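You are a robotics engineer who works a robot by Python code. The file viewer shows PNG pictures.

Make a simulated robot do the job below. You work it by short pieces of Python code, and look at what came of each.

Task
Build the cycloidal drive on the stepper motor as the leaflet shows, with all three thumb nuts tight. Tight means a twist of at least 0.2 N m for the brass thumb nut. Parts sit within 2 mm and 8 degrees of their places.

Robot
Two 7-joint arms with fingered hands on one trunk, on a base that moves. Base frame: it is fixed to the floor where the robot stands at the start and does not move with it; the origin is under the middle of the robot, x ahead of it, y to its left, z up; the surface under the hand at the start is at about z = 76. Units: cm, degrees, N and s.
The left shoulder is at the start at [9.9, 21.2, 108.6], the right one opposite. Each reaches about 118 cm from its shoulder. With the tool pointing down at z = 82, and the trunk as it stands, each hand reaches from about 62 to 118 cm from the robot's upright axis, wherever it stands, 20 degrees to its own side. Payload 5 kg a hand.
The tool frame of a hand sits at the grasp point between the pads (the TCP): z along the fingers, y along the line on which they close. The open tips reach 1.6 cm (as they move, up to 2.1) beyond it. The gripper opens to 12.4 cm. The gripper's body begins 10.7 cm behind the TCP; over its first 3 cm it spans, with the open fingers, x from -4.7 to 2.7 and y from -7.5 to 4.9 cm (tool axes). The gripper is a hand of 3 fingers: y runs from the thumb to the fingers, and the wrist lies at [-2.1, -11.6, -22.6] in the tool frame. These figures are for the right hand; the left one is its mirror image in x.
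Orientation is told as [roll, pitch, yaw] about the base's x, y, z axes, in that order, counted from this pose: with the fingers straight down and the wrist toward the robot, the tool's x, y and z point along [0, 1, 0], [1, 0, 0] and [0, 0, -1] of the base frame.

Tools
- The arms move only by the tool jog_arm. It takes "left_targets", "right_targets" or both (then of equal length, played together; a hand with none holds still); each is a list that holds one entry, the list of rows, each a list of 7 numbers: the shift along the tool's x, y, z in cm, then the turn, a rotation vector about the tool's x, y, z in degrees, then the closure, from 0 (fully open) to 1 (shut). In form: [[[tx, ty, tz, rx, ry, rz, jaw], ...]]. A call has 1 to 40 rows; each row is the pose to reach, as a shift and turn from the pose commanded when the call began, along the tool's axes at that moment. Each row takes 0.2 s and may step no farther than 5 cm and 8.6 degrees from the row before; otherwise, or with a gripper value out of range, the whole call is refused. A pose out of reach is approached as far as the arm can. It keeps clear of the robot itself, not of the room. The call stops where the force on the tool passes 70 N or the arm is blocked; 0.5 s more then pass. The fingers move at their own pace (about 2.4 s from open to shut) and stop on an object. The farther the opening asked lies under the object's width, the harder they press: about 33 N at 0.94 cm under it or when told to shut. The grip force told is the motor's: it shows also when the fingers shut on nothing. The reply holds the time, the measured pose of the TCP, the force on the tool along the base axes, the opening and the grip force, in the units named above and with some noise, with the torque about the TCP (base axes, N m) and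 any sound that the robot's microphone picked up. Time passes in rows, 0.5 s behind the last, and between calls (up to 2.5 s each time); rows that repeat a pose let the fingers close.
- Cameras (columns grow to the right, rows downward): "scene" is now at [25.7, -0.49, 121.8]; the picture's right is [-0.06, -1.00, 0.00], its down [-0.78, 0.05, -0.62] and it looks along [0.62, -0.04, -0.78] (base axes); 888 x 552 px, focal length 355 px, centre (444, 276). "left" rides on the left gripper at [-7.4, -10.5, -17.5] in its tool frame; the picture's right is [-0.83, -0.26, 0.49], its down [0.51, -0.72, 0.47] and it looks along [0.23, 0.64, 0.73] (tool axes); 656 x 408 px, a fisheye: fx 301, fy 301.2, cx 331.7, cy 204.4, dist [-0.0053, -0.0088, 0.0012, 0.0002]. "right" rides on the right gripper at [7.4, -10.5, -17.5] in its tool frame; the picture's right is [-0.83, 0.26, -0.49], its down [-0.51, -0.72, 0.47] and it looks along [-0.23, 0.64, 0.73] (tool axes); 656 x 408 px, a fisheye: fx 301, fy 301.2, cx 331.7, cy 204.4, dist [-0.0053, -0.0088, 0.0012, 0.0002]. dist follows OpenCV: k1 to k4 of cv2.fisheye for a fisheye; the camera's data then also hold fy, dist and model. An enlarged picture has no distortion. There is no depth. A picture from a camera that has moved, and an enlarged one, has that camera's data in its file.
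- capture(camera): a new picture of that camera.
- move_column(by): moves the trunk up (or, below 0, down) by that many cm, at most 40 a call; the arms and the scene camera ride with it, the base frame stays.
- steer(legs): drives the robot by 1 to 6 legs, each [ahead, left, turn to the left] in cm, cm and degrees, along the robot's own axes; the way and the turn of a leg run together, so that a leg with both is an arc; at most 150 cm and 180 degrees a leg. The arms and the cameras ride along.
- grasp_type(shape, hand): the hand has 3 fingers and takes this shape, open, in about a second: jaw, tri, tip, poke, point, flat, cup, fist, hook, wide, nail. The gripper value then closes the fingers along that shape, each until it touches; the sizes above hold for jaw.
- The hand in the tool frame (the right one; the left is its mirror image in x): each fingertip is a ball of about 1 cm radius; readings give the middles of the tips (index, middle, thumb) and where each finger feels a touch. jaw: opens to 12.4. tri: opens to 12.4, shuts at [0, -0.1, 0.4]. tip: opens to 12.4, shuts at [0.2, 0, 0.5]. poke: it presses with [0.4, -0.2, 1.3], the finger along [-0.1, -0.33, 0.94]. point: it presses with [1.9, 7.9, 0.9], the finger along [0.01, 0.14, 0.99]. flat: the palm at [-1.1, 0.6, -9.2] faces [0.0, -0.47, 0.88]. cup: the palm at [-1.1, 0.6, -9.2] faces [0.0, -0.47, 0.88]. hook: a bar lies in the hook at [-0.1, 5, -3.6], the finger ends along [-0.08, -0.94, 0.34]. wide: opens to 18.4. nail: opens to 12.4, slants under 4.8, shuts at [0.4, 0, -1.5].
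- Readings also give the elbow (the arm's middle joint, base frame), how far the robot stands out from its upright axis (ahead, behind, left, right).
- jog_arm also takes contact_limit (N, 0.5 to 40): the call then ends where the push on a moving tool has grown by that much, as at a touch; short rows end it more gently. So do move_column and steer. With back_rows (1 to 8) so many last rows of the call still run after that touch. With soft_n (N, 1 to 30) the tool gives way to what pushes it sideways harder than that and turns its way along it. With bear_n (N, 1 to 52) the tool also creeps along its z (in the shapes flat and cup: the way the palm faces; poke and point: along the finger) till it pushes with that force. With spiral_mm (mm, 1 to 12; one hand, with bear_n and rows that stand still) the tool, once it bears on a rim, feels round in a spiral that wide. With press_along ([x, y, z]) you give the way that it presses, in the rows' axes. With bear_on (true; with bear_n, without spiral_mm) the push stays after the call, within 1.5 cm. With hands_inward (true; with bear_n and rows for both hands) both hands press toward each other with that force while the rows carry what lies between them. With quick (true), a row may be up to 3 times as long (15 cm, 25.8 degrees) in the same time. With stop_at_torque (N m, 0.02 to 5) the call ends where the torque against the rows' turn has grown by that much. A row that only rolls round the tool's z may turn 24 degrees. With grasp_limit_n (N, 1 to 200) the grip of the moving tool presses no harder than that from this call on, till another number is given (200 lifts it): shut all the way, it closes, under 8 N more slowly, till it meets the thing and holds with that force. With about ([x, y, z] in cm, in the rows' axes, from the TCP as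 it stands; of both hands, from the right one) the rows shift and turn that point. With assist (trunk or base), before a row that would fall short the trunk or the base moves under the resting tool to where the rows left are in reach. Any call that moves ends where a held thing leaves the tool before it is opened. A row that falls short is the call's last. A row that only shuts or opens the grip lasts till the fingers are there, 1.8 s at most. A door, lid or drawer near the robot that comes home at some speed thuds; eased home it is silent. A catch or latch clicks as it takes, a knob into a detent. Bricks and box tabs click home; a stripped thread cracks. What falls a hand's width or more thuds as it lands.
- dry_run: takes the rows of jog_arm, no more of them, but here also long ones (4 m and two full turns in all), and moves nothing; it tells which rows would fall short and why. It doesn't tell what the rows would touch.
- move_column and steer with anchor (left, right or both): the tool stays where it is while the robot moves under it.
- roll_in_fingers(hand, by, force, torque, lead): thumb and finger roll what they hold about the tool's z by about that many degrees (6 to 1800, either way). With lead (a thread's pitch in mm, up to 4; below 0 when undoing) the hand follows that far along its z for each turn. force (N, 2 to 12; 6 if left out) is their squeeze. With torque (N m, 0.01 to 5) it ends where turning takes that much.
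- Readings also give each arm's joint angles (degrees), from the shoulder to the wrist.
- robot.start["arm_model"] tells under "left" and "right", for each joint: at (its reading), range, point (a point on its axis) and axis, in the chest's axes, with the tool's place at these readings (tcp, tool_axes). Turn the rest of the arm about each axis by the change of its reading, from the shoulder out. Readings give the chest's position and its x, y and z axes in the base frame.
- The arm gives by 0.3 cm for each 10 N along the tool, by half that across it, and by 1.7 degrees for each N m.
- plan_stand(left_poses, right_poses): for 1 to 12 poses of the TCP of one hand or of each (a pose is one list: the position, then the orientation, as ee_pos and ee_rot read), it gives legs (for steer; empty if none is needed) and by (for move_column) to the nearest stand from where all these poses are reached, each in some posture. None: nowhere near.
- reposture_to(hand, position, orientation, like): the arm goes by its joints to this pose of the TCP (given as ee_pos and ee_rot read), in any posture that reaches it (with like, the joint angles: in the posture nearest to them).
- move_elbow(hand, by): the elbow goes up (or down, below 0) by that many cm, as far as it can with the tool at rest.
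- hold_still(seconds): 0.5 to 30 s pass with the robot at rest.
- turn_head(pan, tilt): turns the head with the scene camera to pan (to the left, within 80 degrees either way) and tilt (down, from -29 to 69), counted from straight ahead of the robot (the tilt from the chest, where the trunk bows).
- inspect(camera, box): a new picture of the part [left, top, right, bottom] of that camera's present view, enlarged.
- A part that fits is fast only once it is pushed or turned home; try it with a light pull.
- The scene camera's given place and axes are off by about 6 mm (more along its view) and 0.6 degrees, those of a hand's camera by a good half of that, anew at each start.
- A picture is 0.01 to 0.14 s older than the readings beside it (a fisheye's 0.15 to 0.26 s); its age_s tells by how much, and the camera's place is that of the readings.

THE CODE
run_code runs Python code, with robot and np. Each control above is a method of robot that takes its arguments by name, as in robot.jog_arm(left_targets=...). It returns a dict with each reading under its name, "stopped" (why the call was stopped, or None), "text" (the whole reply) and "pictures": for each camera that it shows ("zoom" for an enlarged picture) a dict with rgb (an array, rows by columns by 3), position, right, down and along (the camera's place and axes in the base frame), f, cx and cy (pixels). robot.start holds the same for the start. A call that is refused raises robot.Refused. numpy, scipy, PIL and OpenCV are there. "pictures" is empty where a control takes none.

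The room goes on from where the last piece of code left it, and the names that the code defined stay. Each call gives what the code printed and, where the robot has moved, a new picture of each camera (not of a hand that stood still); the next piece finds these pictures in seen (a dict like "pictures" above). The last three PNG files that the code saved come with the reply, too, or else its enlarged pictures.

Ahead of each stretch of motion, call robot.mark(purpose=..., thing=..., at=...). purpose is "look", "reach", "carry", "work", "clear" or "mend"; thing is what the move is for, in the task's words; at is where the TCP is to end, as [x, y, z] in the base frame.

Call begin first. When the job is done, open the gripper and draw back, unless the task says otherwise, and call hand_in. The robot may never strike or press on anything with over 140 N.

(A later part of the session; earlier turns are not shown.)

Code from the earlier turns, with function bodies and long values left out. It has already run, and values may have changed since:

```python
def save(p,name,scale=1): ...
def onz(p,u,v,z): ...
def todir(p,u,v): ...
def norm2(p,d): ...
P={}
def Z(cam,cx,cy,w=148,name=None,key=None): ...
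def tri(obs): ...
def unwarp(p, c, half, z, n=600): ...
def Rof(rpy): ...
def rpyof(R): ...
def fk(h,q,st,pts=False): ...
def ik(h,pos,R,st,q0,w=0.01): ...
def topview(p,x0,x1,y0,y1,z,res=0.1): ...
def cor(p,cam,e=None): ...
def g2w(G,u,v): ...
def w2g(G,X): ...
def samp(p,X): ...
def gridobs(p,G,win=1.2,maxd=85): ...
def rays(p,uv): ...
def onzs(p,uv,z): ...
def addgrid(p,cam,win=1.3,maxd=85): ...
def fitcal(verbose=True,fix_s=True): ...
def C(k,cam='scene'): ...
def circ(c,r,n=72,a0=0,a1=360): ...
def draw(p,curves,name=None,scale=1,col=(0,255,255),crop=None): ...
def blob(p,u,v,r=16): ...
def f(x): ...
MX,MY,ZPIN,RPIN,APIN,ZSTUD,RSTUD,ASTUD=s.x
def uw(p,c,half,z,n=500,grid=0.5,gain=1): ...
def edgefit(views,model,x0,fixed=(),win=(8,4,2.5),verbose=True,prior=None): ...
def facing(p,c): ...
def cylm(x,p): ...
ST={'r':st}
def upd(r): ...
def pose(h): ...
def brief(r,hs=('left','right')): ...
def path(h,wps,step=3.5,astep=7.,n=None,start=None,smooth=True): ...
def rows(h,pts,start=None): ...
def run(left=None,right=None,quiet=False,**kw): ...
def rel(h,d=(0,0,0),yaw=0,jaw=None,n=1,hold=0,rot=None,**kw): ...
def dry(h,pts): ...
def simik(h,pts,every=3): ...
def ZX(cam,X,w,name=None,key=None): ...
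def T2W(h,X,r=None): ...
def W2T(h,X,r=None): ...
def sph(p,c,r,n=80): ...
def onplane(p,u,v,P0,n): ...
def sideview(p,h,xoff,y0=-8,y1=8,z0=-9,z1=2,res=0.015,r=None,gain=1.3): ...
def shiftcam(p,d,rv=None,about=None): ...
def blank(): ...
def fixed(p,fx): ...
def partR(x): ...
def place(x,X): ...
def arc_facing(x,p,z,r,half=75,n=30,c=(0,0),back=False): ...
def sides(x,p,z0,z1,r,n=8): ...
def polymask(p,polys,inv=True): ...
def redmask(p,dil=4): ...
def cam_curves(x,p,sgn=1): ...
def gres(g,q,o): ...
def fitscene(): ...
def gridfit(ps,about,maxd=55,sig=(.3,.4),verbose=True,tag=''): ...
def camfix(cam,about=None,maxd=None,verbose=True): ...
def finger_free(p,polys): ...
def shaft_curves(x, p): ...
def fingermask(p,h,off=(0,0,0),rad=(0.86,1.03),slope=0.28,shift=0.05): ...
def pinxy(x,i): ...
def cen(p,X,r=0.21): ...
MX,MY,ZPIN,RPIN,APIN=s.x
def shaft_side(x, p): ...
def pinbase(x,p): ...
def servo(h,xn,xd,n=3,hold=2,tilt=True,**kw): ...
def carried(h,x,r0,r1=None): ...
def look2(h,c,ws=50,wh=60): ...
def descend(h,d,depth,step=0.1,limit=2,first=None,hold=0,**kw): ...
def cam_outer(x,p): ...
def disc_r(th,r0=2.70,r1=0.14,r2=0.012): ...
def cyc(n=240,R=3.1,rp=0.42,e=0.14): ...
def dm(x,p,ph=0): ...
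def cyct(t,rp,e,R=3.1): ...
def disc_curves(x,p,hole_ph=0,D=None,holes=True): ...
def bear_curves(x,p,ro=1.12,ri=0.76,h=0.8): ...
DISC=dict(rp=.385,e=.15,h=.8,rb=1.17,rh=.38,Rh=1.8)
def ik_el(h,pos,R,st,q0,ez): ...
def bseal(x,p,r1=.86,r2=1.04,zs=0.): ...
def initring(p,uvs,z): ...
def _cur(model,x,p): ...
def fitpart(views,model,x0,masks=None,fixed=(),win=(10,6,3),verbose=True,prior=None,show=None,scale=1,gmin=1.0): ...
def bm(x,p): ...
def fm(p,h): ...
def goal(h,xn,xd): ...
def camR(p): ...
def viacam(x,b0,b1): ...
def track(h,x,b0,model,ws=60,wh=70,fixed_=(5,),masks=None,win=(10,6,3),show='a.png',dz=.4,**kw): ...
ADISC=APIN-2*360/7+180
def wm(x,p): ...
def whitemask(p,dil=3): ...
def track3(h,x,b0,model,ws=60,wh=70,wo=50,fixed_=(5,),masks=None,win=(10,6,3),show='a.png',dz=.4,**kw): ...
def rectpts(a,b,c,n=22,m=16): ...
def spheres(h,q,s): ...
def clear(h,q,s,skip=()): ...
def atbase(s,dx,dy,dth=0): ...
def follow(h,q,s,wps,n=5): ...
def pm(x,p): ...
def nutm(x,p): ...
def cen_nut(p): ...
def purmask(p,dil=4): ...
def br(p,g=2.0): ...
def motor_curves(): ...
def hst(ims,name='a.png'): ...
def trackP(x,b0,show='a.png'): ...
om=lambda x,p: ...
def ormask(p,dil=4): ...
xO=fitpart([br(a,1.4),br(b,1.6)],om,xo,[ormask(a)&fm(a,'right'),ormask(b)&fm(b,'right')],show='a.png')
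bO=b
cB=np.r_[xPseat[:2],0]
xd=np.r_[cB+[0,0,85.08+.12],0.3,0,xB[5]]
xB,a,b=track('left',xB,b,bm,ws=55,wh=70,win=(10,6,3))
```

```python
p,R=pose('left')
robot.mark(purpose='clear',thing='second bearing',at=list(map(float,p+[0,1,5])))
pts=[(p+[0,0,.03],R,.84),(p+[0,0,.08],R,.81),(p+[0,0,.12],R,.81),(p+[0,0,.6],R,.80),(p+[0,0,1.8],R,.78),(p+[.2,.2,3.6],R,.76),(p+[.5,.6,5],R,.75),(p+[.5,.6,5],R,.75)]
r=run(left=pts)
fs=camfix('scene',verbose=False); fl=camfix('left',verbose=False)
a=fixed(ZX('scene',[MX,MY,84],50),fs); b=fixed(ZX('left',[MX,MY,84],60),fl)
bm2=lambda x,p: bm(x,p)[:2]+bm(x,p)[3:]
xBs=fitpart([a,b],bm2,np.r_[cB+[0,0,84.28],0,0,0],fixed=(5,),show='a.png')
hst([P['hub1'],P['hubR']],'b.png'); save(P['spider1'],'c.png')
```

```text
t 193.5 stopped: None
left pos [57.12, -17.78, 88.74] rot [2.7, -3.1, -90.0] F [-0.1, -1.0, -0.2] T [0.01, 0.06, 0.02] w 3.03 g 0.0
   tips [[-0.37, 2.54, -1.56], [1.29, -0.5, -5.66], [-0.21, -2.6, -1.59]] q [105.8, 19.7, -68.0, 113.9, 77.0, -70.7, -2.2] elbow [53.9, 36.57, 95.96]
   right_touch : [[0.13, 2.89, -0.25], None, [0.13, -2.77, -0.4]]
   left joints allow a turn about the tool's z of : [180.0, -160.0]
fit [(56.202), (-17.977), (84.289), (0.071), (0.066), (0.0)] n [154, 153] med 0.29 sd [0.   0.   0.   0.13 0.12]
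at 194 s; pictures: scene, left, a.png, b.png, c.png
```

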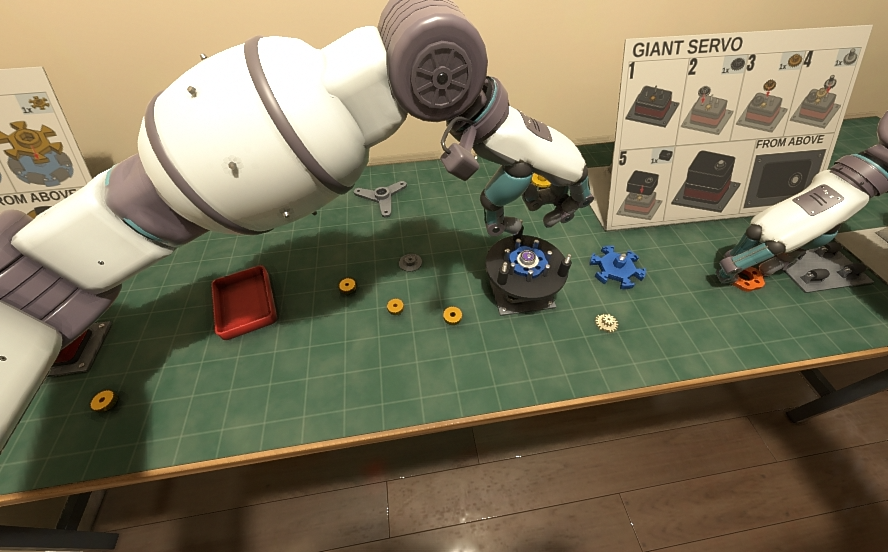

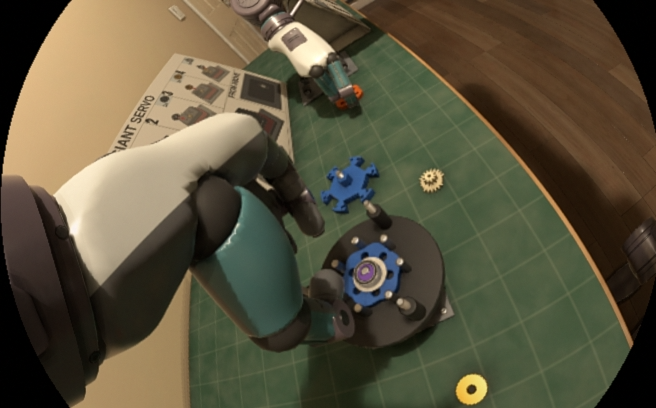

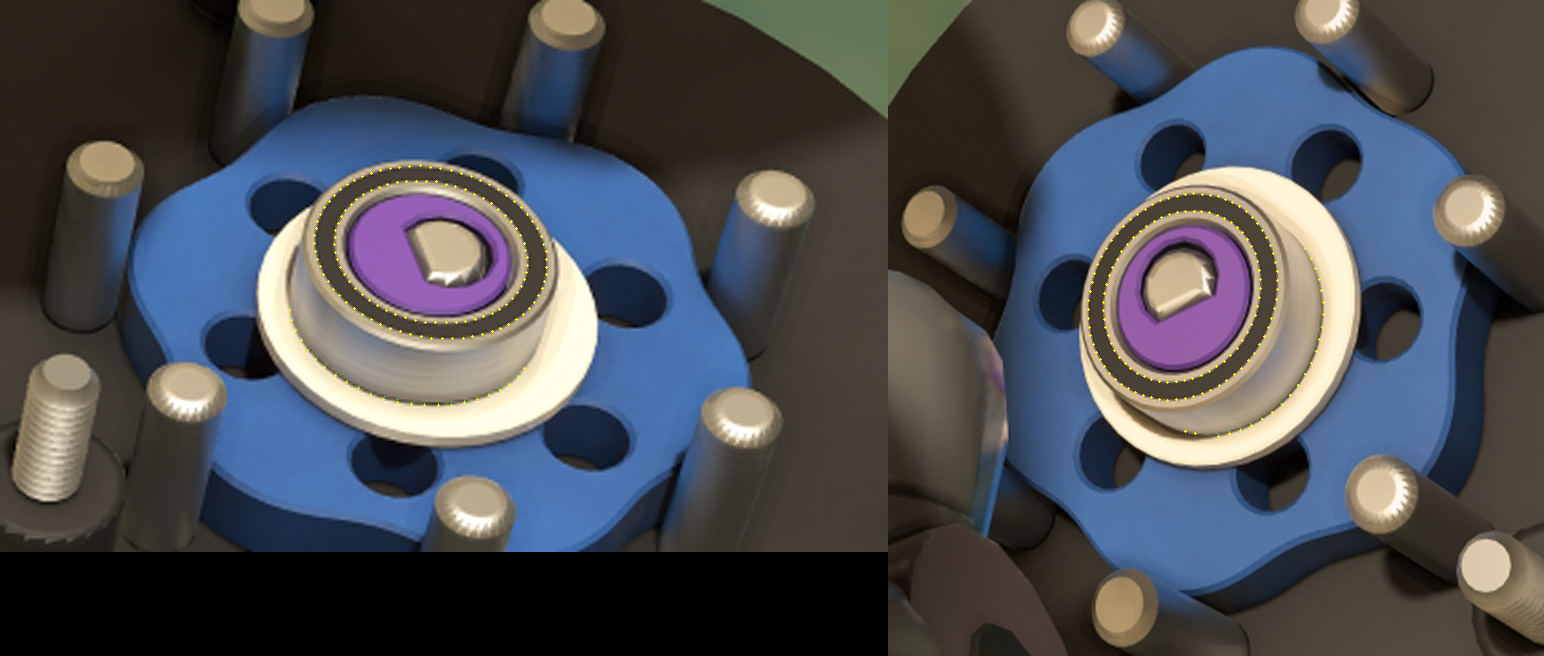

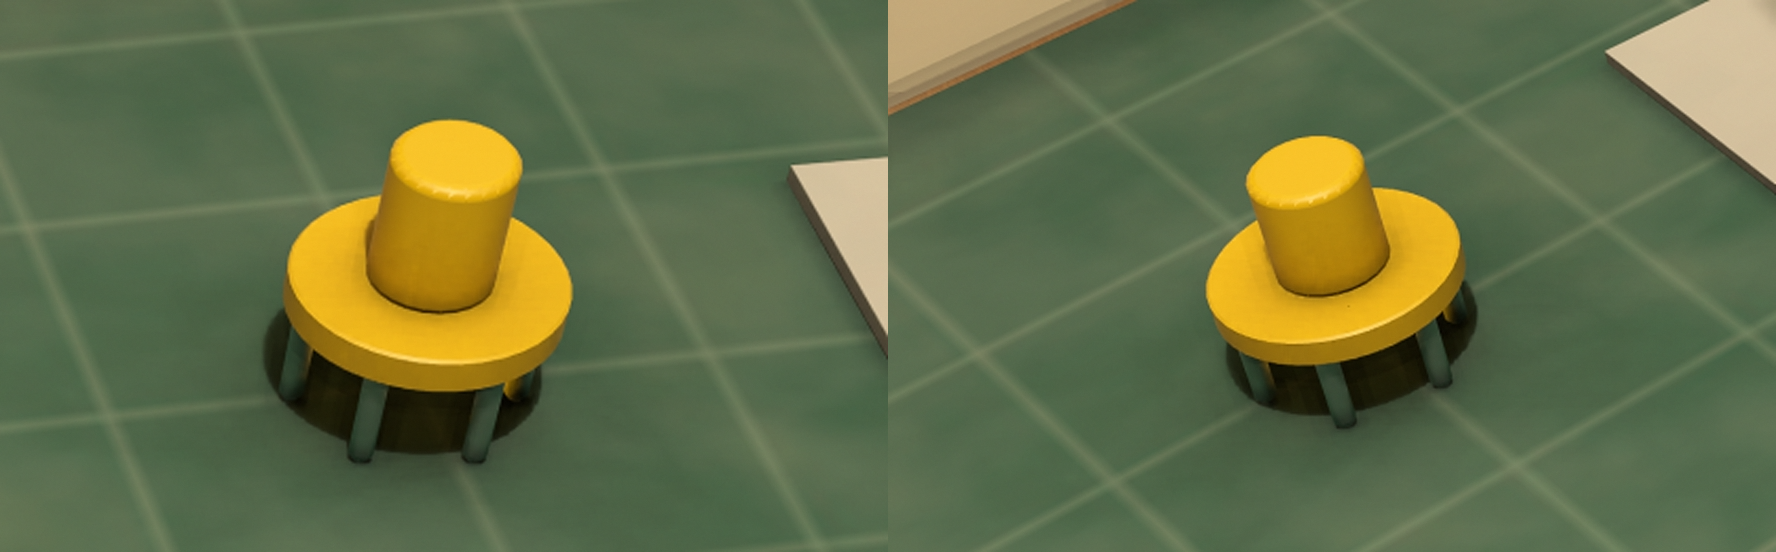

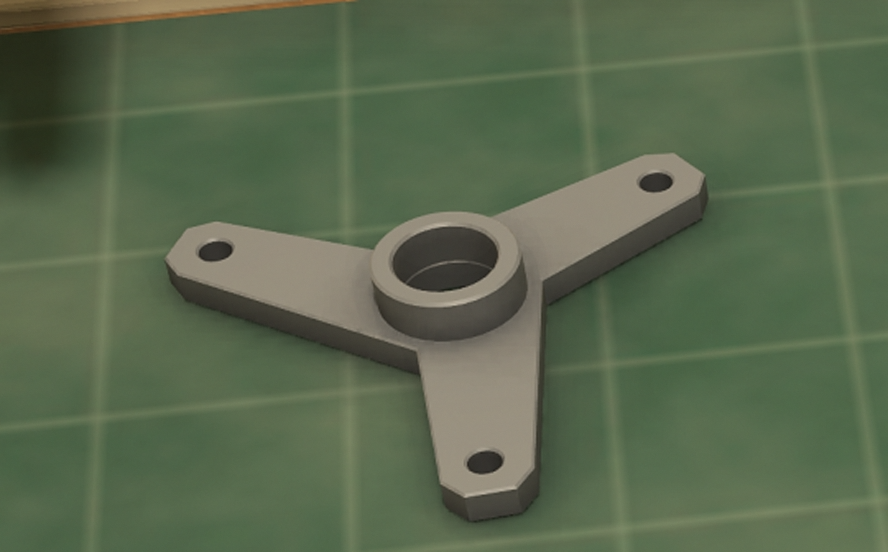

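```python
h1,h2=C('hub1'),C('hubR')
print('top',tri([(h1,456,158),(h2,1305-888,170)]))
print('pin',tri([(h1,360,460),(h2,1345-888,425)]),tri([(h1,475,460),(h2,1442-888,385)]))
for uv in ((360,458),(475,458),(291,398)): print(onz(h1,*uv,76.09))
sp=fixed(ZX('scene',[84,1,76.6],75),fs)
s1=C('spider1')
print([onz(s1,*uv,76.59).round(2) for uv in ((215,250),(655,181),(484,461))])
save(sp,'a.png')
```

```text
top (array([ 80.64, -31.5 ,  80.15]), [0.009975462712253202, 0.009975462712251654])
pin (array([ 78.75, -29.98,  76.14]), [0.011658005114255332, 0.011658005114240515]) (array([ 78.24, -31.69,  76.23]), [0.0036505518427285056, 0.003650551842728971])
[ 78.84 -30.03  76.09]
[ 78.44 -31.8   76.09]
[ 80.53 -29.5   76.09]
[array([86.93,  5.76, 76.59]), array([87.22, -3.27, 76.59]), array([79.24,  1.  , 76.59])]
at 194 s; pictures: a.png
```

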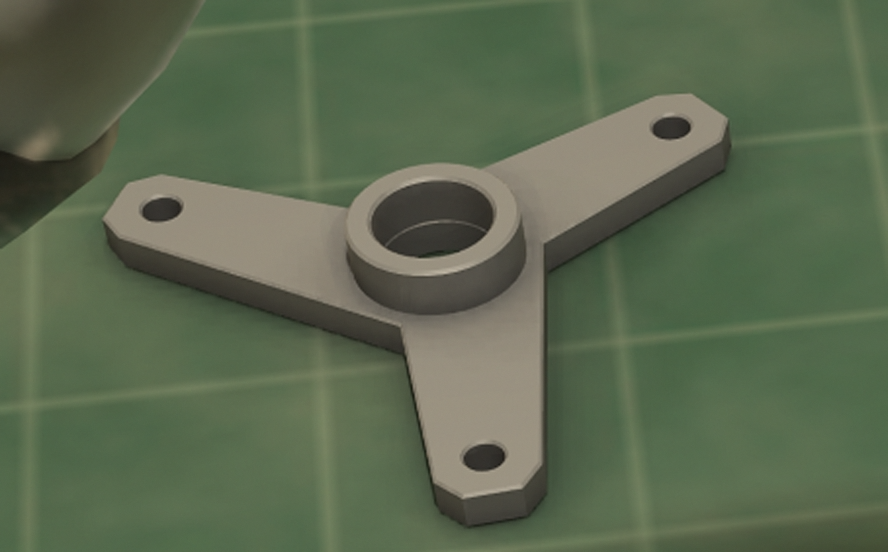

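```python
def hubc(x,p,D):
    Rf,hf,Rs,hs,Lp=D   # origin: flange top centre
    cs=[arc_facing(x,p,-.02,Rf-.01,55,24,back=True)[np.r_[0:6,18:24]],arc_facing(x,p,-.04,Rf,80,36),arc_facing(x,p,-hf+.03,Rf-.01,75,36),
        arc_facing(x,p,hs-.04,Rs-.04,80,24,back=True),arc_facing(x,p,0,Rs,70,20)]+sides(x,p,.35,hs-.25,Rs,12)
    d=partR(x).T@(p['position']-np.array(x[:3])); aa=np.arctan2(d[1],d[0]); el=np.arctan2(d[2],np.hypot(d[0],d[1]))
    for k in range(6):
        an=np.radians(60*k); c=1.8*np.array([np.cos(an),np.sin(an),0]); 
        along=c[0]*np.cos(aa)+c[1]*np.sin(aa); lat=-c[0]*np.sin(aa)+c[1]*np.cos(aa)
        z0=-hf-(np.sqrt(max(Rf**2-lat**2,0))-along)*np.tan(el)-.15
        if along>-.2 and z0>-hf-Lp+.3:
            cs+=[s_+c for s_ in sides(x,p,z0,-hf-Lp+.1,.19,8)]
    return [place(x,c) for c in cs]
hubfree=lambda x,p: hubc(x,p,x[6:11])
xH=fitpart([h1,h2],hubfree,[80.62,-31.5,78.2,0,0,12,2.15,.5,.9,1.95,1.6],fixed=(3,4,10),win=(16,10,6,3),show='a.png')
def spc(x,p,D):
    Ro,Ri,hb,hp,rh=D  # origin: plate top centre; yaw: direction of an arm
    cs=[circ([0,0,hb-.02],Ri,40),arc_facing(x,p,hb-.02,Ro-.02,85,30,back=True),arc_facing(x,p,hb-.04,Ro,75,30),arc_facing(x,p,0,Ro,65,24)]
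    cs+=[circ([RSTUD*np.cos(np.radians(120*k)),RSTUD*np.sin(np.radians(120*k)),-.03],rh,20) for k in range(3)]
    return [place(x,c) for c in cs]
spfree=lambda x,p: spc(x,p,x[6:11])
xS=fitpart([sp,s1],spfree,[84.45,1.15,76.59,0,0,61.8,1.27,.92,.7,.5,.34],fixed=(2,3,4,9),win=(14,8,4,3),show='b.png')
```

```text
Traceback (most recent call last):
  File "code125", line 14, in <module>
    xH=fitpart([h1,h2],hubfree,[80.62,-31.5,78.2,0,0,12,2.15,.5,.9,1.95,1.6],fixed=(3,4,10),win=(16,10,6,3),show='a.png')
  File "code50", line 31, in fitpart
    s=least_squares(f,x[free],loss='cauchy',f_scale=max(0.8,w/3)); x[free]=s.x
ValueError: could not broadcast input array from shape (302,) into shape (404,)
at 194 s; pictures: none, as the robot has not moved
```

```python
def hubmodel(D=None,zmin=None,pins=True):
    cache={}
    def f(x,p):
        Rf,hf,Rs,hs,Lp=D if D is not None else x[6:11]
        cs=[arc_facing(x,p,-.02,Rf-.01,85,30,back=True)[0:8],arc_facing(x,p,-.02,Rf-.01,85,30,back=True)[22:],arc_facing(x,p,-.04,Rf,80,36),arc_facing(x,p,-hf+.03,Rf-.01,75,36),
            arc_facing(x,p,hs-.04,Rs-.04,80,24,back=True),arc_facing(x,p,0,Rs,70,20)]+sides(x,p,.35,hs-.25,Rs,12)
        if id(p) not in cache:
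            d=partR(x).T@(p['position']-np.array(x[:3])); aa=np.arctan2(d[1],d[0]); el=np.arctan2(d[2],np.hypot(d[0],d[1])); sel=[]
            for k in range(6):
                an=np.radians(60*k); c=1.8*np.array([np.cos(an),np.sin(an),0])
                along=c[0]*np.cos(aa)+c[1]*np.sin(aa); lat=-c[0]*np.sin(aa)+c[1]*np.cos(aa)
                z0=-hf-(np.sqrt(max(Rf**2-lat**2,0))-along)*np.tan(el)-.1; z1=-hf-Lp+.1 if zmin is None else zmin
                if pins and along>-.2 and z0>z1+.15: sel.append((c,z0,z1))
            cache[id(p)]=sel
        for c,z0,z1 in cache[id(p)]: cs+=[s_+c for s_ in sides(x,p,z0,z1,.19,8)]
        return [place(x,c) for c in cs]
    return f
xH=fitpart([h1,h2],hubmodel(),[80.62,-31.5,78.2,0,0,12,2.15,.5,.9,1.95,1.6],fixed=(3,4,10),win=(16,10,6,3),show='a.png')
def spc(x,p,D):
    Ro,Ri,hb,hp,rh=D  # origin: plate top centre; yaw: direction of an arm
    cs=[circ([0,0,hb-.02],Ri,40),arc_facing(x,p,hb-.02,Ro-.02,85,30,back=True),arc_facing(x,p,hb-.04,Ro,75,30),arc_facing(x,p,0,Ro,65,24)]
    cs+=[circ([RSTUD*np.cos(np.radians(120*k)),RSTUD*np.sin(np.radians(120*k)),-.03],rh,20) for k in range(3)]
    return [place(x,c) for c in cs]
spfree=lambda x,p: spc(x,p,x[6:11])
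xS=fitpart([sp,s1],spfree,[84.45,1.15,76.59,0,0,61.8,1.27,.92,.7,.5,.34],fixed=(2,3,4,9),win=(14,8,4,3),show='b.png')
```

```text
fit [(80.39), (-31.381), (78.209), (0.0), (0.0), (16.896), (2.205), (0.083), (0.997), (2.198), (1.6)] n [202, 205] med 0.32 sd [0.03 0.01 0.02 0.14 0.   0.   0.   0.01]
fit [(84.443), (1.143), (76.59), (0.0), (0.0), (61.768), (1.496), (1.041), (0.89), (0.5), (0.338)] n [183, 184] med 0.41 sd [0.   0.   0.04 0.   0.   0.   0.  ]
at 194 s; pictures: a.png, b.png
```

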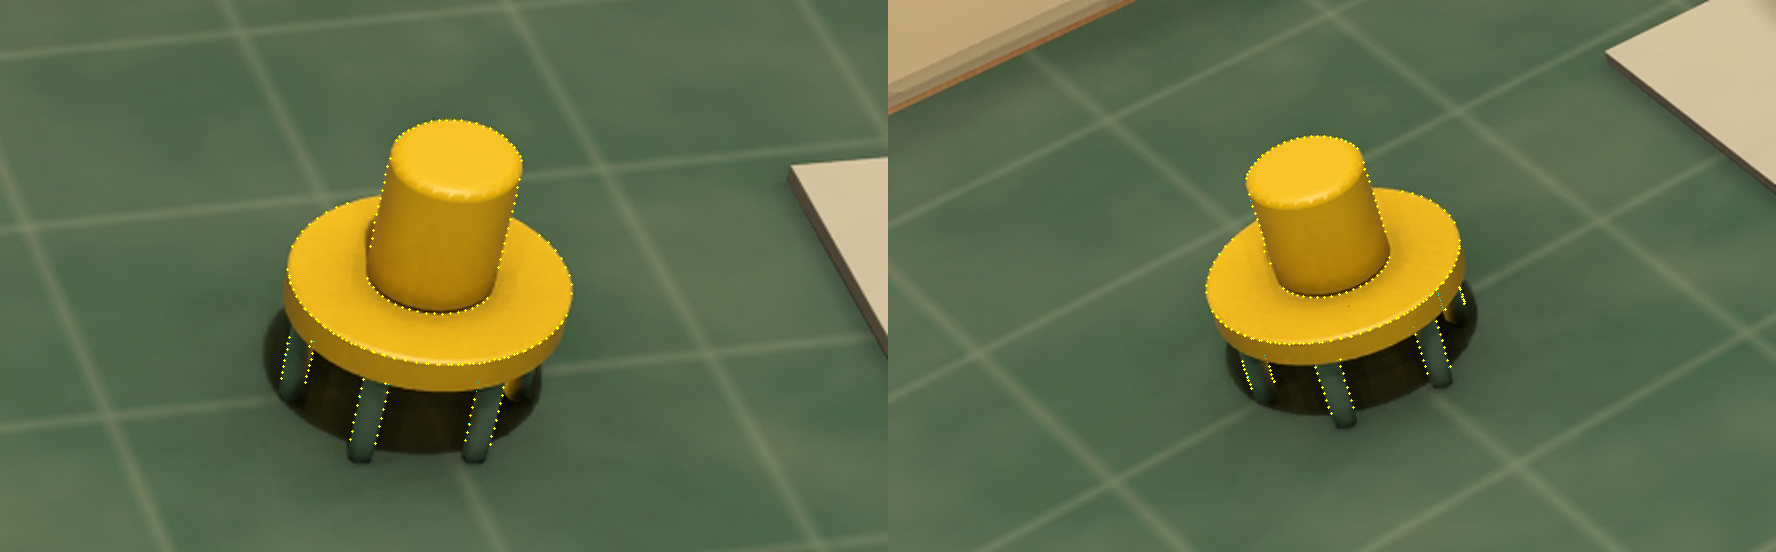

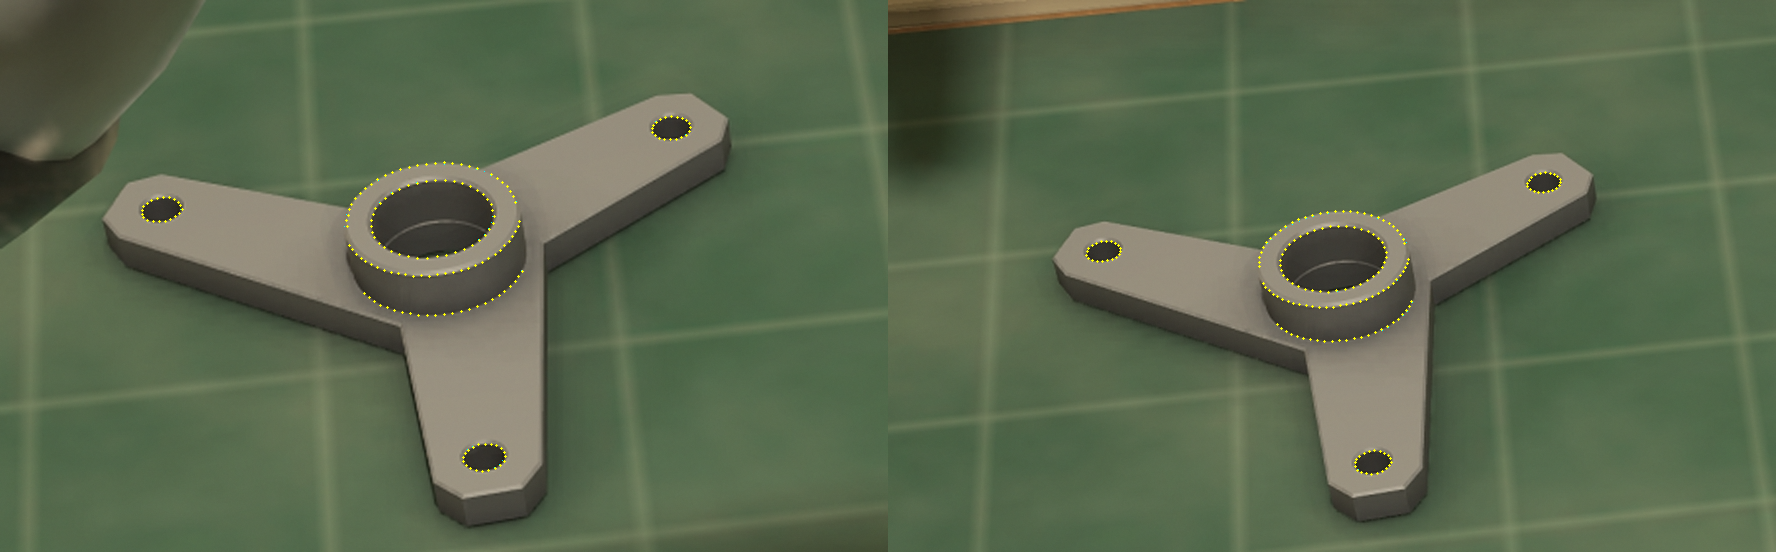

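```python
xH=fitpart([h1,h2],hubmodel(),[80.39,-31.38,78.21,0,0,16.9,2.2,.6,1.0,2.2,1.5],fixed=(3,4,10),win=(5,3),show='a.png')
RS=Rof([0,0,xS[5]-90]); tS=np.r_[xS[:2],0]-RS@np.array([-.35,-.1,0])
pL=path('left',[((61,-13,91),[1,-1,-82],.74),((76,-3,88),[0,0,-45],.68),(tS+[-.8,-.3,81.5],RS,.67),(tS+[0,0,78.6],RS,.67)],step=3.5)
q=simik('left',pL); print(len(pL))
q=ST['r']['left_joint angles']; cl=[]
for p_,R_,j_ in pL:
    q,e=ik('left',p_,R_,ST['r'],q); cl.append(clear('left',q,ST['r']))
print(min(cl))
print(ST['r']['right_touch'],ST['r']['right_width'],ST['r']['right_gripper_force'])
```

```text
fit [(80.386), (-31.378), (78.212), (0.0), (0.0), (16.991), (2.205), (0.586), (0.997), (2.197), (1.5)] n [202, 200] med 0.31 sd [0.03 0.01 0.02 0.13 0.   0.   0.   0.01]
0 [ 58.12 -16.55  89.32] [106.  21. -67. 114.  77. -71.  -1.] 0.0 elbow [53.65 37.39 96.26]
3 [ 65.25 -10.17  90.15] [107.  27. -66. 112.  74. -73.   8.] 0.0 elbow [52.36 42.   97.68]
6 [73.45 -4.7  88.51] [107.  30. -65. 107.  65. -74.  20.] 0.0 elbow [51.15 44.53 97.62]
9 [80.99 -0.41 83.89] [104.  30. -66. 100.  56. -72.  30.] 0.0 elbow [50.49 44.84 96.05]
12 [84.7  1.4 78.6] [102.  30. -68.  94.  51. -69.  32.] 0.0 elbow [50.   44.28 93.97]
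13
(3.0, 'upper-box')
[[0.13, 2.89, -0.25], None, [0.13, -2.77, -0.4]] 5.14 10.4
at 194 s; pictures: a.png
```

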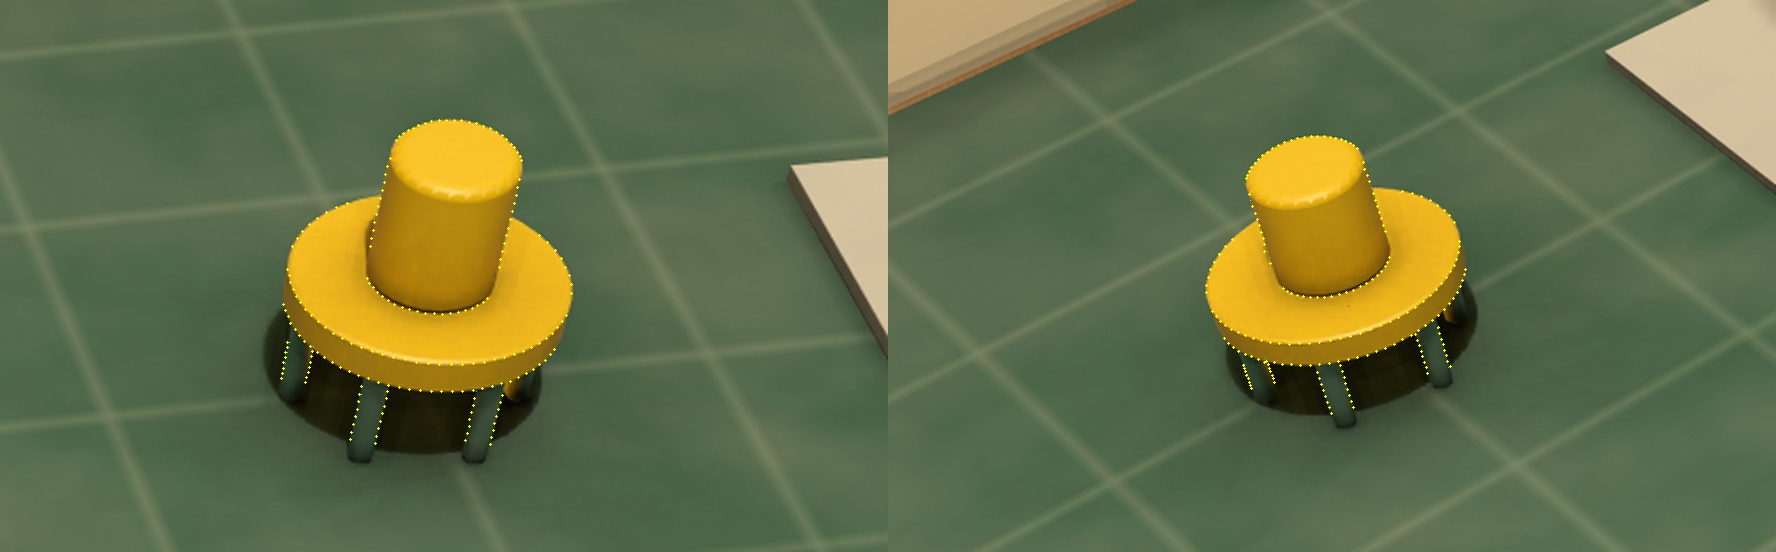

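```python
robot.mark(purpose='reach',thing='grey spider (left hand); orange disc lifted (right hand)',at=list(map(float,tS+[0,0,78.6])))
r=upd(robot.move_elbow(hand='left',by=9)); print(r['left_elbow'],r['left_ee_pos'],r['stopped'])
pL=path('left',[((61,-13,91),[1,-1,-82],.74),((76,-3,88),[0,0,-45],.68),(tS+[-.8,-.3,81.5],RS,.67),(tS+[0,0,78.6],RS,.67)],step=3.5)
p,R=pose('right'); N=len(pL)
pR=[(p,R,1)]*(N-5)+[(p+[0,0,z],R,1) for z in (.3,.8,1.4,2,2.4)]
r=run(left=pL+[pL[-1]]*2,right=pR)
fx=camfix('right',verbose=False); b1=fixed(cor(Z('right',330,260,60),'right'),fx); xv=viacam(xO,bO,b1); fs=camfix('scene',verbose=False)
b=fixed(ZX('right',xv[:3],110),fx); a=fixed(ZX('scene',xv[:3],90),fs)
xO2=fitpart([br(a,1.4),br(b,1.6)],om,xv,[ormask(a)&fm(a,'right'),ormask(b)&fm(b,'right')],win=(20,12,6,3),show='a.png'); print(xv,W2T('right',xO2[:3]))
```

```text
[55.54, 38.81, 104.06] [57.11, -17.81, 88.77] None
t 197.7 stopped: None
left pos [84.63, 1.62, 78.28] rot [-0.1, 0.1, -28.3] F [1.0, 1.4, 0.1] T [-0.01, 0.03, -0.04] w 4.01 g 0.1
   tips [[-0.31, 2.98, -1.39], [1.29, -0.5, -5.66], [-0.3, -3.04, -1.55]] q [112.8, 32.3, -83.6, 94.2, 57.2, -60.1, 39.1] elbow [51.18, 45.95, 101.56]
right pos [50.47, -54.8, 78.76] rot [0.1, -0.1, 91.0] F [-0.4, 0.5, -0.1] T [0.02, -0.02, 0.02] w 5.14 g 10.0
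   tips [[0.38, 3.39, -1.11], [-1.4, -0.32, -7.1], [0.22, -3.43, -1.4]] q [-3.0, 81.3, 34.4, 99.8, 119.6, -85.4, -88.9] elbow [8.82, -66.29, 104.19]
   left_mean force : [-0.36, 0.11, -0.24]
   right_mean force : [-0.15, 0.22, -0.31]
   right_touch : [[0.01, 2.89, -0.16], None, [0.16, -2.79, -0.41]]
   left joints allow a turn about the tool's z of : [180.0, -150.0]
   right joints allow a turn about the tool's z of : [230.0, -100.0]
fit [(50.387), (-54.572), (79.311), (-2.41), (-1.136), (0.68)] n [212, 266] med 0.32 sd [0.   0.   0.   0.05 0.08 0.06]
[ 50.39 -54.66  79.2    0.04   0.05   0.97] [ 0.08  0.23 -0.55]
at 198 s; pictures: scene, right, left, a.png
```

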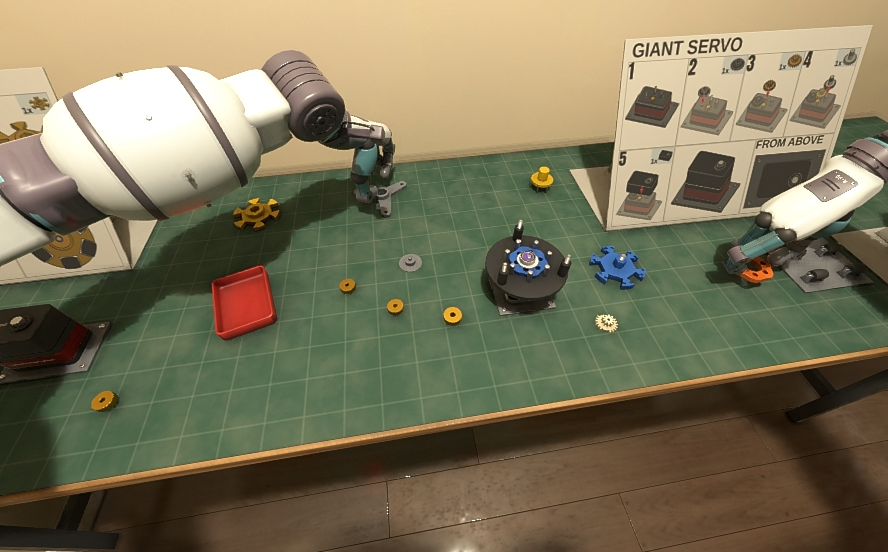

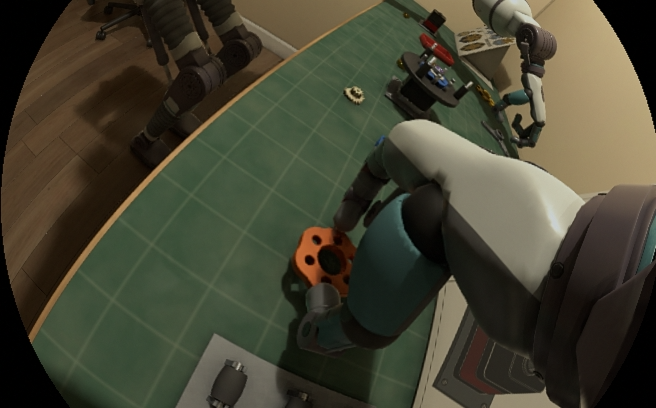

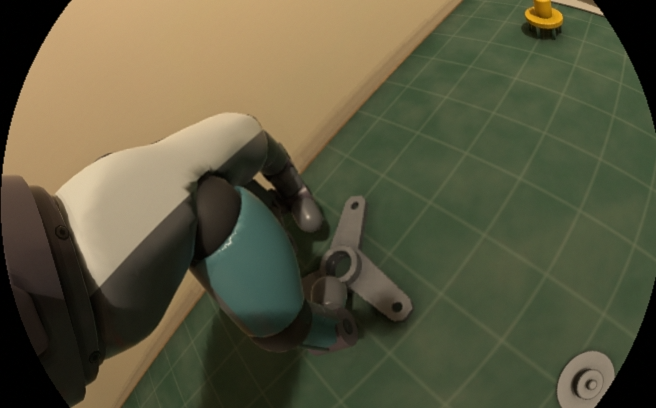

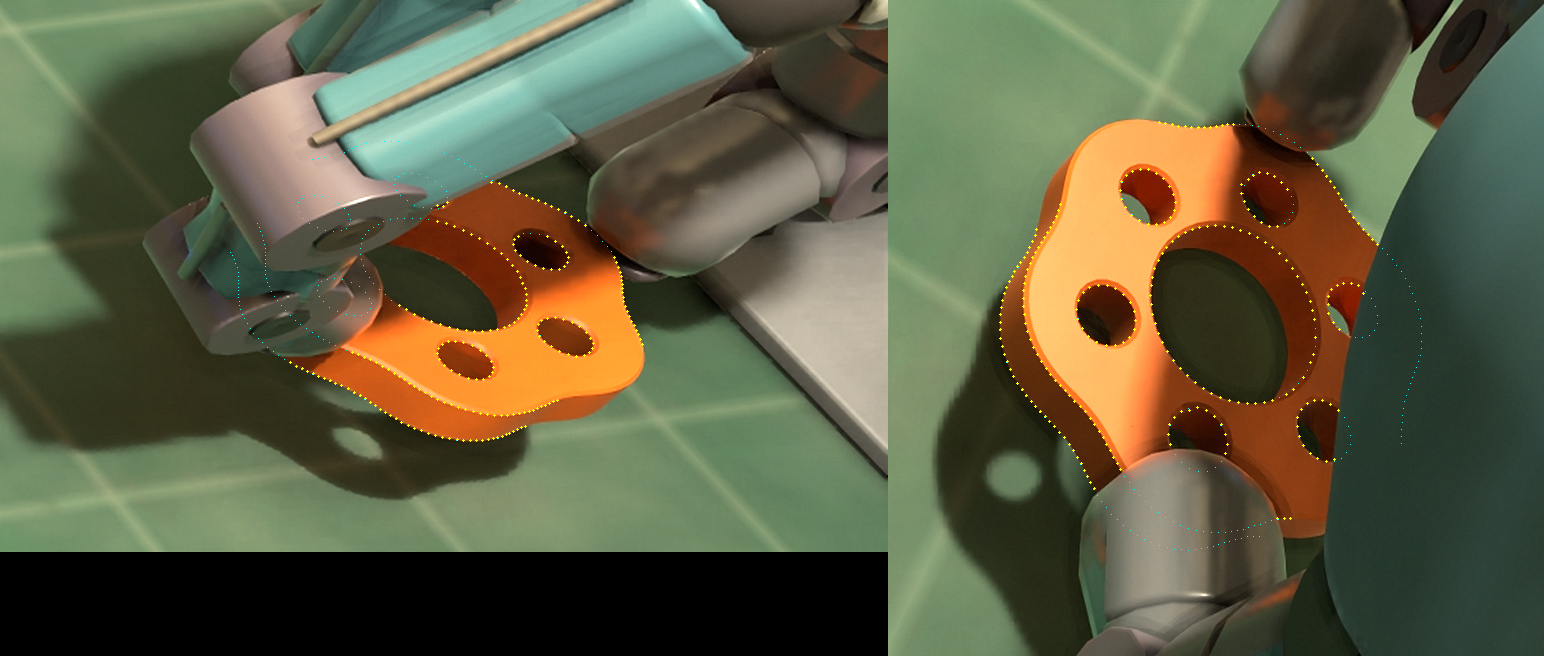

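```python
bO2=b
fl=camfix('left'); sl=fixed(ZX('left',[84.44,1.14,76.8],150),fl)
xS=fitpart([sp,sl],spfree,xS,[None,fm(sl,'left')],fixed=(3,4,9),win=(10,6,3),show='a.png')
print(W2T('left',xS[:3]-fl[0][:3]))
cO=np.array([56.21,-17.965,0])
xd=np.r_[cO+[0,0,86.3],0,0,ADISC-90]
p2,R2=goal('right',xO2,xd); print(p2,rpyof(R2))
pR=path('right',[((51,-50,85),None),((54,-33,90.5),R2),(p2+[-.3,-3.5,3.8],R2),(p2+[0,-.3,1.5],R2),(p2,R2)],step=3.3)
q=simik('right',pR); print(len(pR),clear('right',q,ST['r']))
```

```text
left fix [-0.13  0.03  0.03  0.06  0.23 -0.04] n 70 med 0.29 sd [0.   0.   0.   0.01 0.03 0.01]
fit [(84.211), (1.133), (76.77), (0.0), (0.0), (61.783), (1.491), (1.041), (0.883), (0.5), (0.341)] n [183, 139] med 0.4 sd [0.01 0.   0.01 0.04 0.   0.   0.   0.  ]
[-0.59 -0.    1.54]
[ 56.27 -18.17  85.74] [ 1.19 -2.53 86.93]
0 [ 50.58 -53.84  80.01] [ -3.  81.  35. 101. 120. -86. -87.] 0.0 elbow [  8.69 -66.4  104.31]
3 [ 51.53 -47.01  85.97] [ -1.  84.  38. 109. 122. -84. -76.] 0.0 elbow [ 10.27 -66.62 106.34]
6 [ 53.1  -38.11  88.85] [ -1.  91.  37. 115. 127. -73. -67.] 0.0 elbow [ 13.9  -66.59 111.18]
9 [ 54.69 -29.03  90.16] [ -5. 102.  38. 120. 131. -61. -61.] 0.0 elbow [ 19.44 -65.23 117.42]
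12 [ 56.12 -20.05  88.37] [-12. 113.  40. 123. 133. -47. -57.] 0.0 elbow [ 26.95 -61.85 122.55]
14 [ 56.27 -18.17  85.74] [-15. 116.  39. 123. 132. -42. -57.] 0.0 elbow [ 29.22 -60.8  122.79]
15 (5.5, 'hand-motor')
at 198 s; pictures: a.png
```

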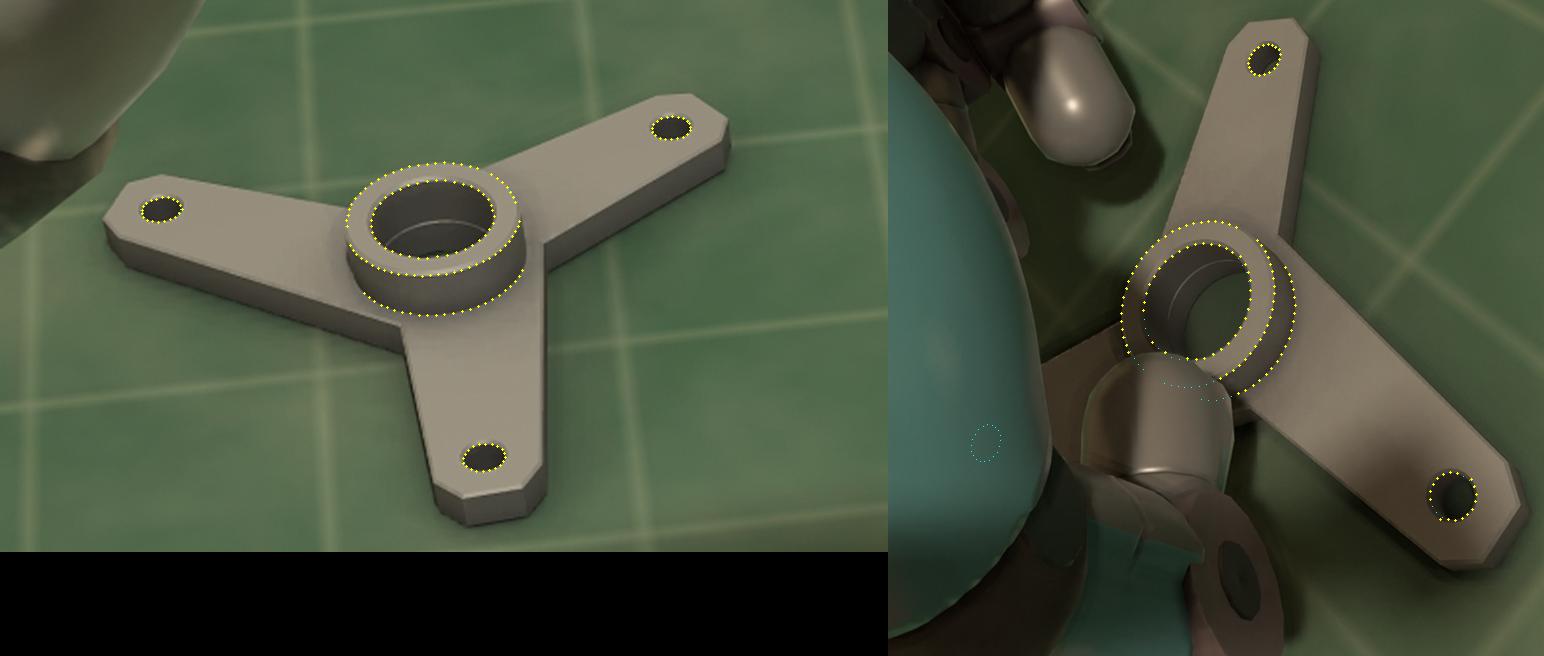

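```python
robot.mark(purpose='carry',thing='orange disc',at=list(map(float,p2)))
r=run(right=pR+[pR[-1]]*2)
def trackO(x,b0,win=(12,6,3)):
    fx=camfix('right',verbose=False); b1=fixed(cor(Z('right',330,260,60),'right'),fx); xv=viacam(x,b0,b1); fs=camfix('scene',verbose=False)
    b=fixed(ZX('right',xv[:3]-[0,0,.6],120),fx); a=fixed(ZX('scene',xv[:3]-[0,0,.6],90),fs)
    x=fitpart([br(a,1.4),br(b,1.6)],om,xv,[ormask(a)&fm(a,'right'),ormask(b)&fm(b,'right')],win=win,show='a.png')
    print('bottom',(place(x,[0,0,-.8])-cO-[0,0,ZPIN]).round(3),'yaw err',round(x[5]-ADISC+90,2))
    return x,a,b
xO,a,b=trackO(xO2,bO2)
```

```text
t 201.2 stopped: None
right pos [56.35, -17.9, 85.58] rot [1.2, -2.4, 87.2] F [0.3, 0.4, 0.4] T [0.01, -0.02, 0.01] w 5.14 g 10.1
   tips [[0.38, 3.39, -1.11], [-1.4, -0.32, -7.1], [0.22, -3.43, -1.4]] q [-16.3, 116.3, 40.4, 123.4, 131.1, -42.1, -56.1] elbow [29.37, -60.58, 122.92]
   left_mean force : [0.53, 0.23, -0.32]
   right_mean force : [0.41, -0.3, -0.7]
   right_touch : [[0.03, 3.01, -0.21], None, [0.17, -2.77, -0.45]]
   right joints allow a turn about the tool's z of : [30.0, -160.0]
fit [(56.243), (-17.786), (86.194), (-0.333), (-1.124), (-3.418)] n [351, 266] med 0.36 sd [0.   0.   0.   0.06 0.05 0.06]
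bottom [0.05 0.17 0.89] yaw err -0.05
at 201 s; pictures: scene, right, a.png
```

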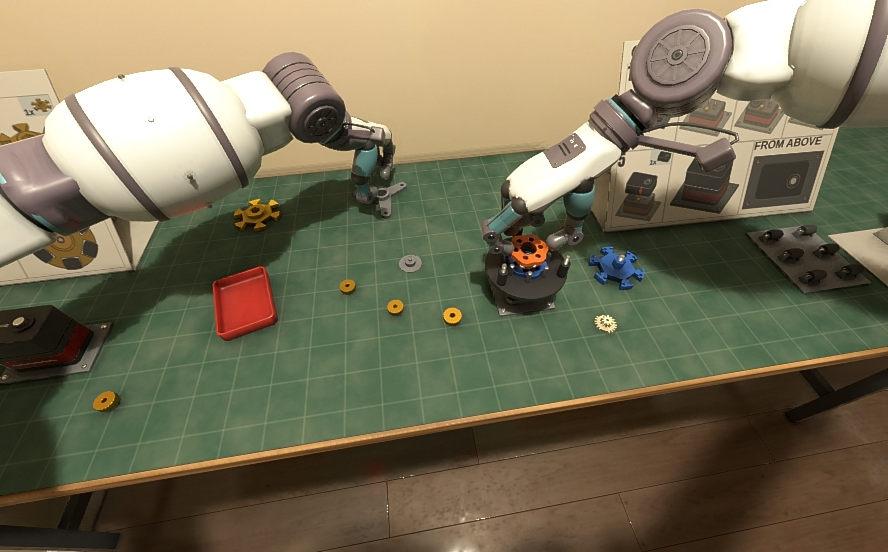

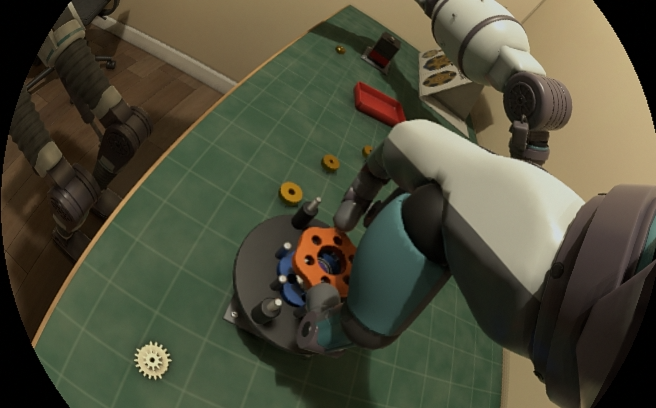

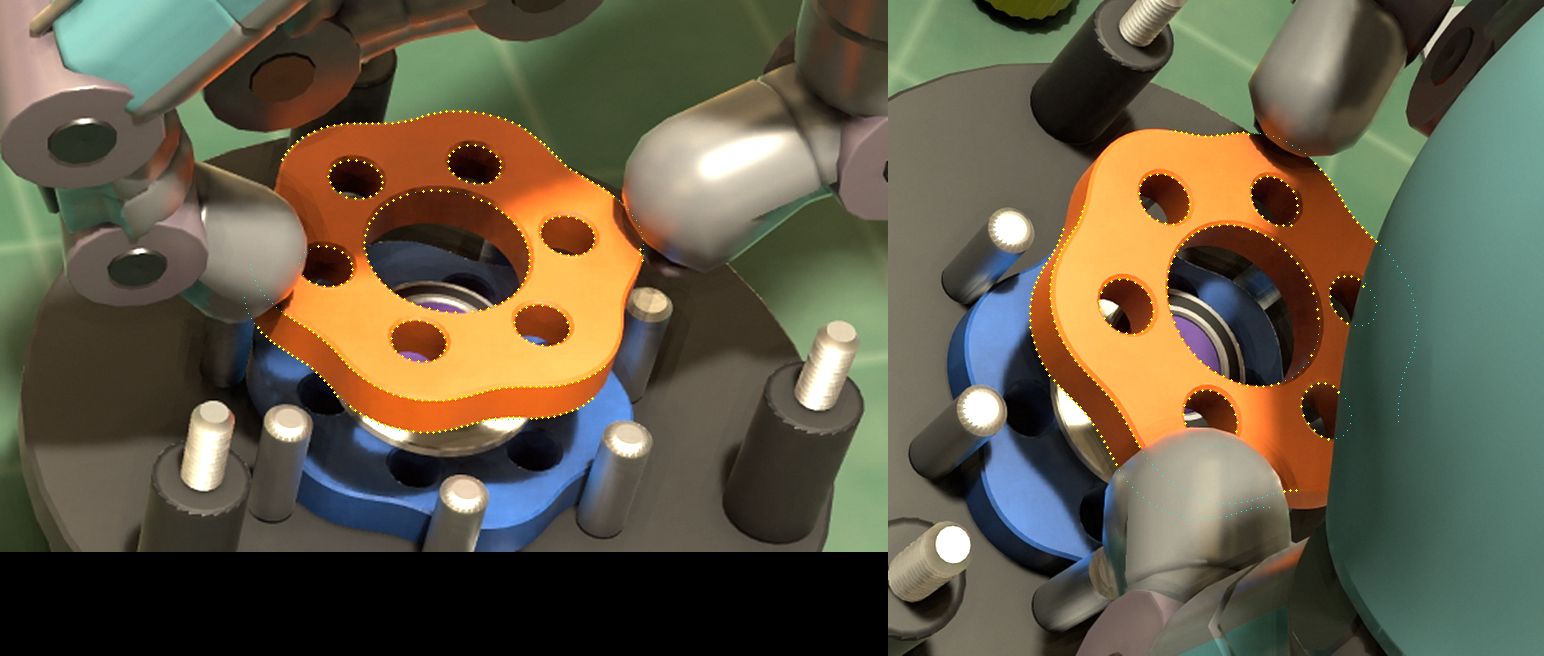

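```python
pins=np.array([[MX+3.1*np.cos(np.radians(APIN+360/7*k)),MY+3.1*np.sin(np.radians(APIN+360/7*k))] for k in range(7)])
out=place(np.r_[cO,0,0,ADISC-90],cyct(np.linspace(0,2*np.pi,1500),DISC['rp'],DISC['e']))[:,:2]
print('gaps',[round(float(np.linalg.norm(out-p_,axis=1).min()-.35),3) for p_ in pins])
xd=np.r_[cO+[0,0.03,ZPIN+.8+.25],0,-.3,ADISC-90]
robot.mark(purpose='carry',thing='orange disc',at=list(map(float,goal('right',xO,xd)[0])))
r=servo('right',xO,xd,n=2,hold=2)
xO,a,b=trackO(xO,b)
```

```text
gaps [0.048, 0.055, 0.036, 0.019, 0.015, 0.022, 0.034]
t 202.0 stopped: None
right pos [56.27, -18.03, 85.03] rot [1.9, -2.8, 87.0] F [-1.2, 0.0, 0.0] T [-0.02, 0.02, 0.0] w 5.14 g 10.2
   tips [[0.38, 3.39, -1.11], [-1.4, -0.32, -7.1], [0.22, -3.43, -1.4]] q [-17.3, 115.9, 40.5, 122.9, 131.8, -42.3, -57.2] elbow [29.69, -60.82, 122.41]
   left_mean force : [-0.02, 0.17, -0.19]
   right_mean force : [0.27, -0.08, -0.04]
   right_touch : [[-0.02, 3.05, -0.18], None, [0.11, -2.75, -0.4]]
   right joints allow a turn about the tool's z of : [30.0, -160.0]
fit [(56.169), (-17.969), (85.617), (0.282), (-0.514), (-3.436)] n [356, 265] med 0.45 sd [0.   0.   0.   0.06 0.06 0.06]
bottom [-0.03 -0.    0.31] yaw err -0.07
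at 202 s; pictures: scene, right, a.png
```

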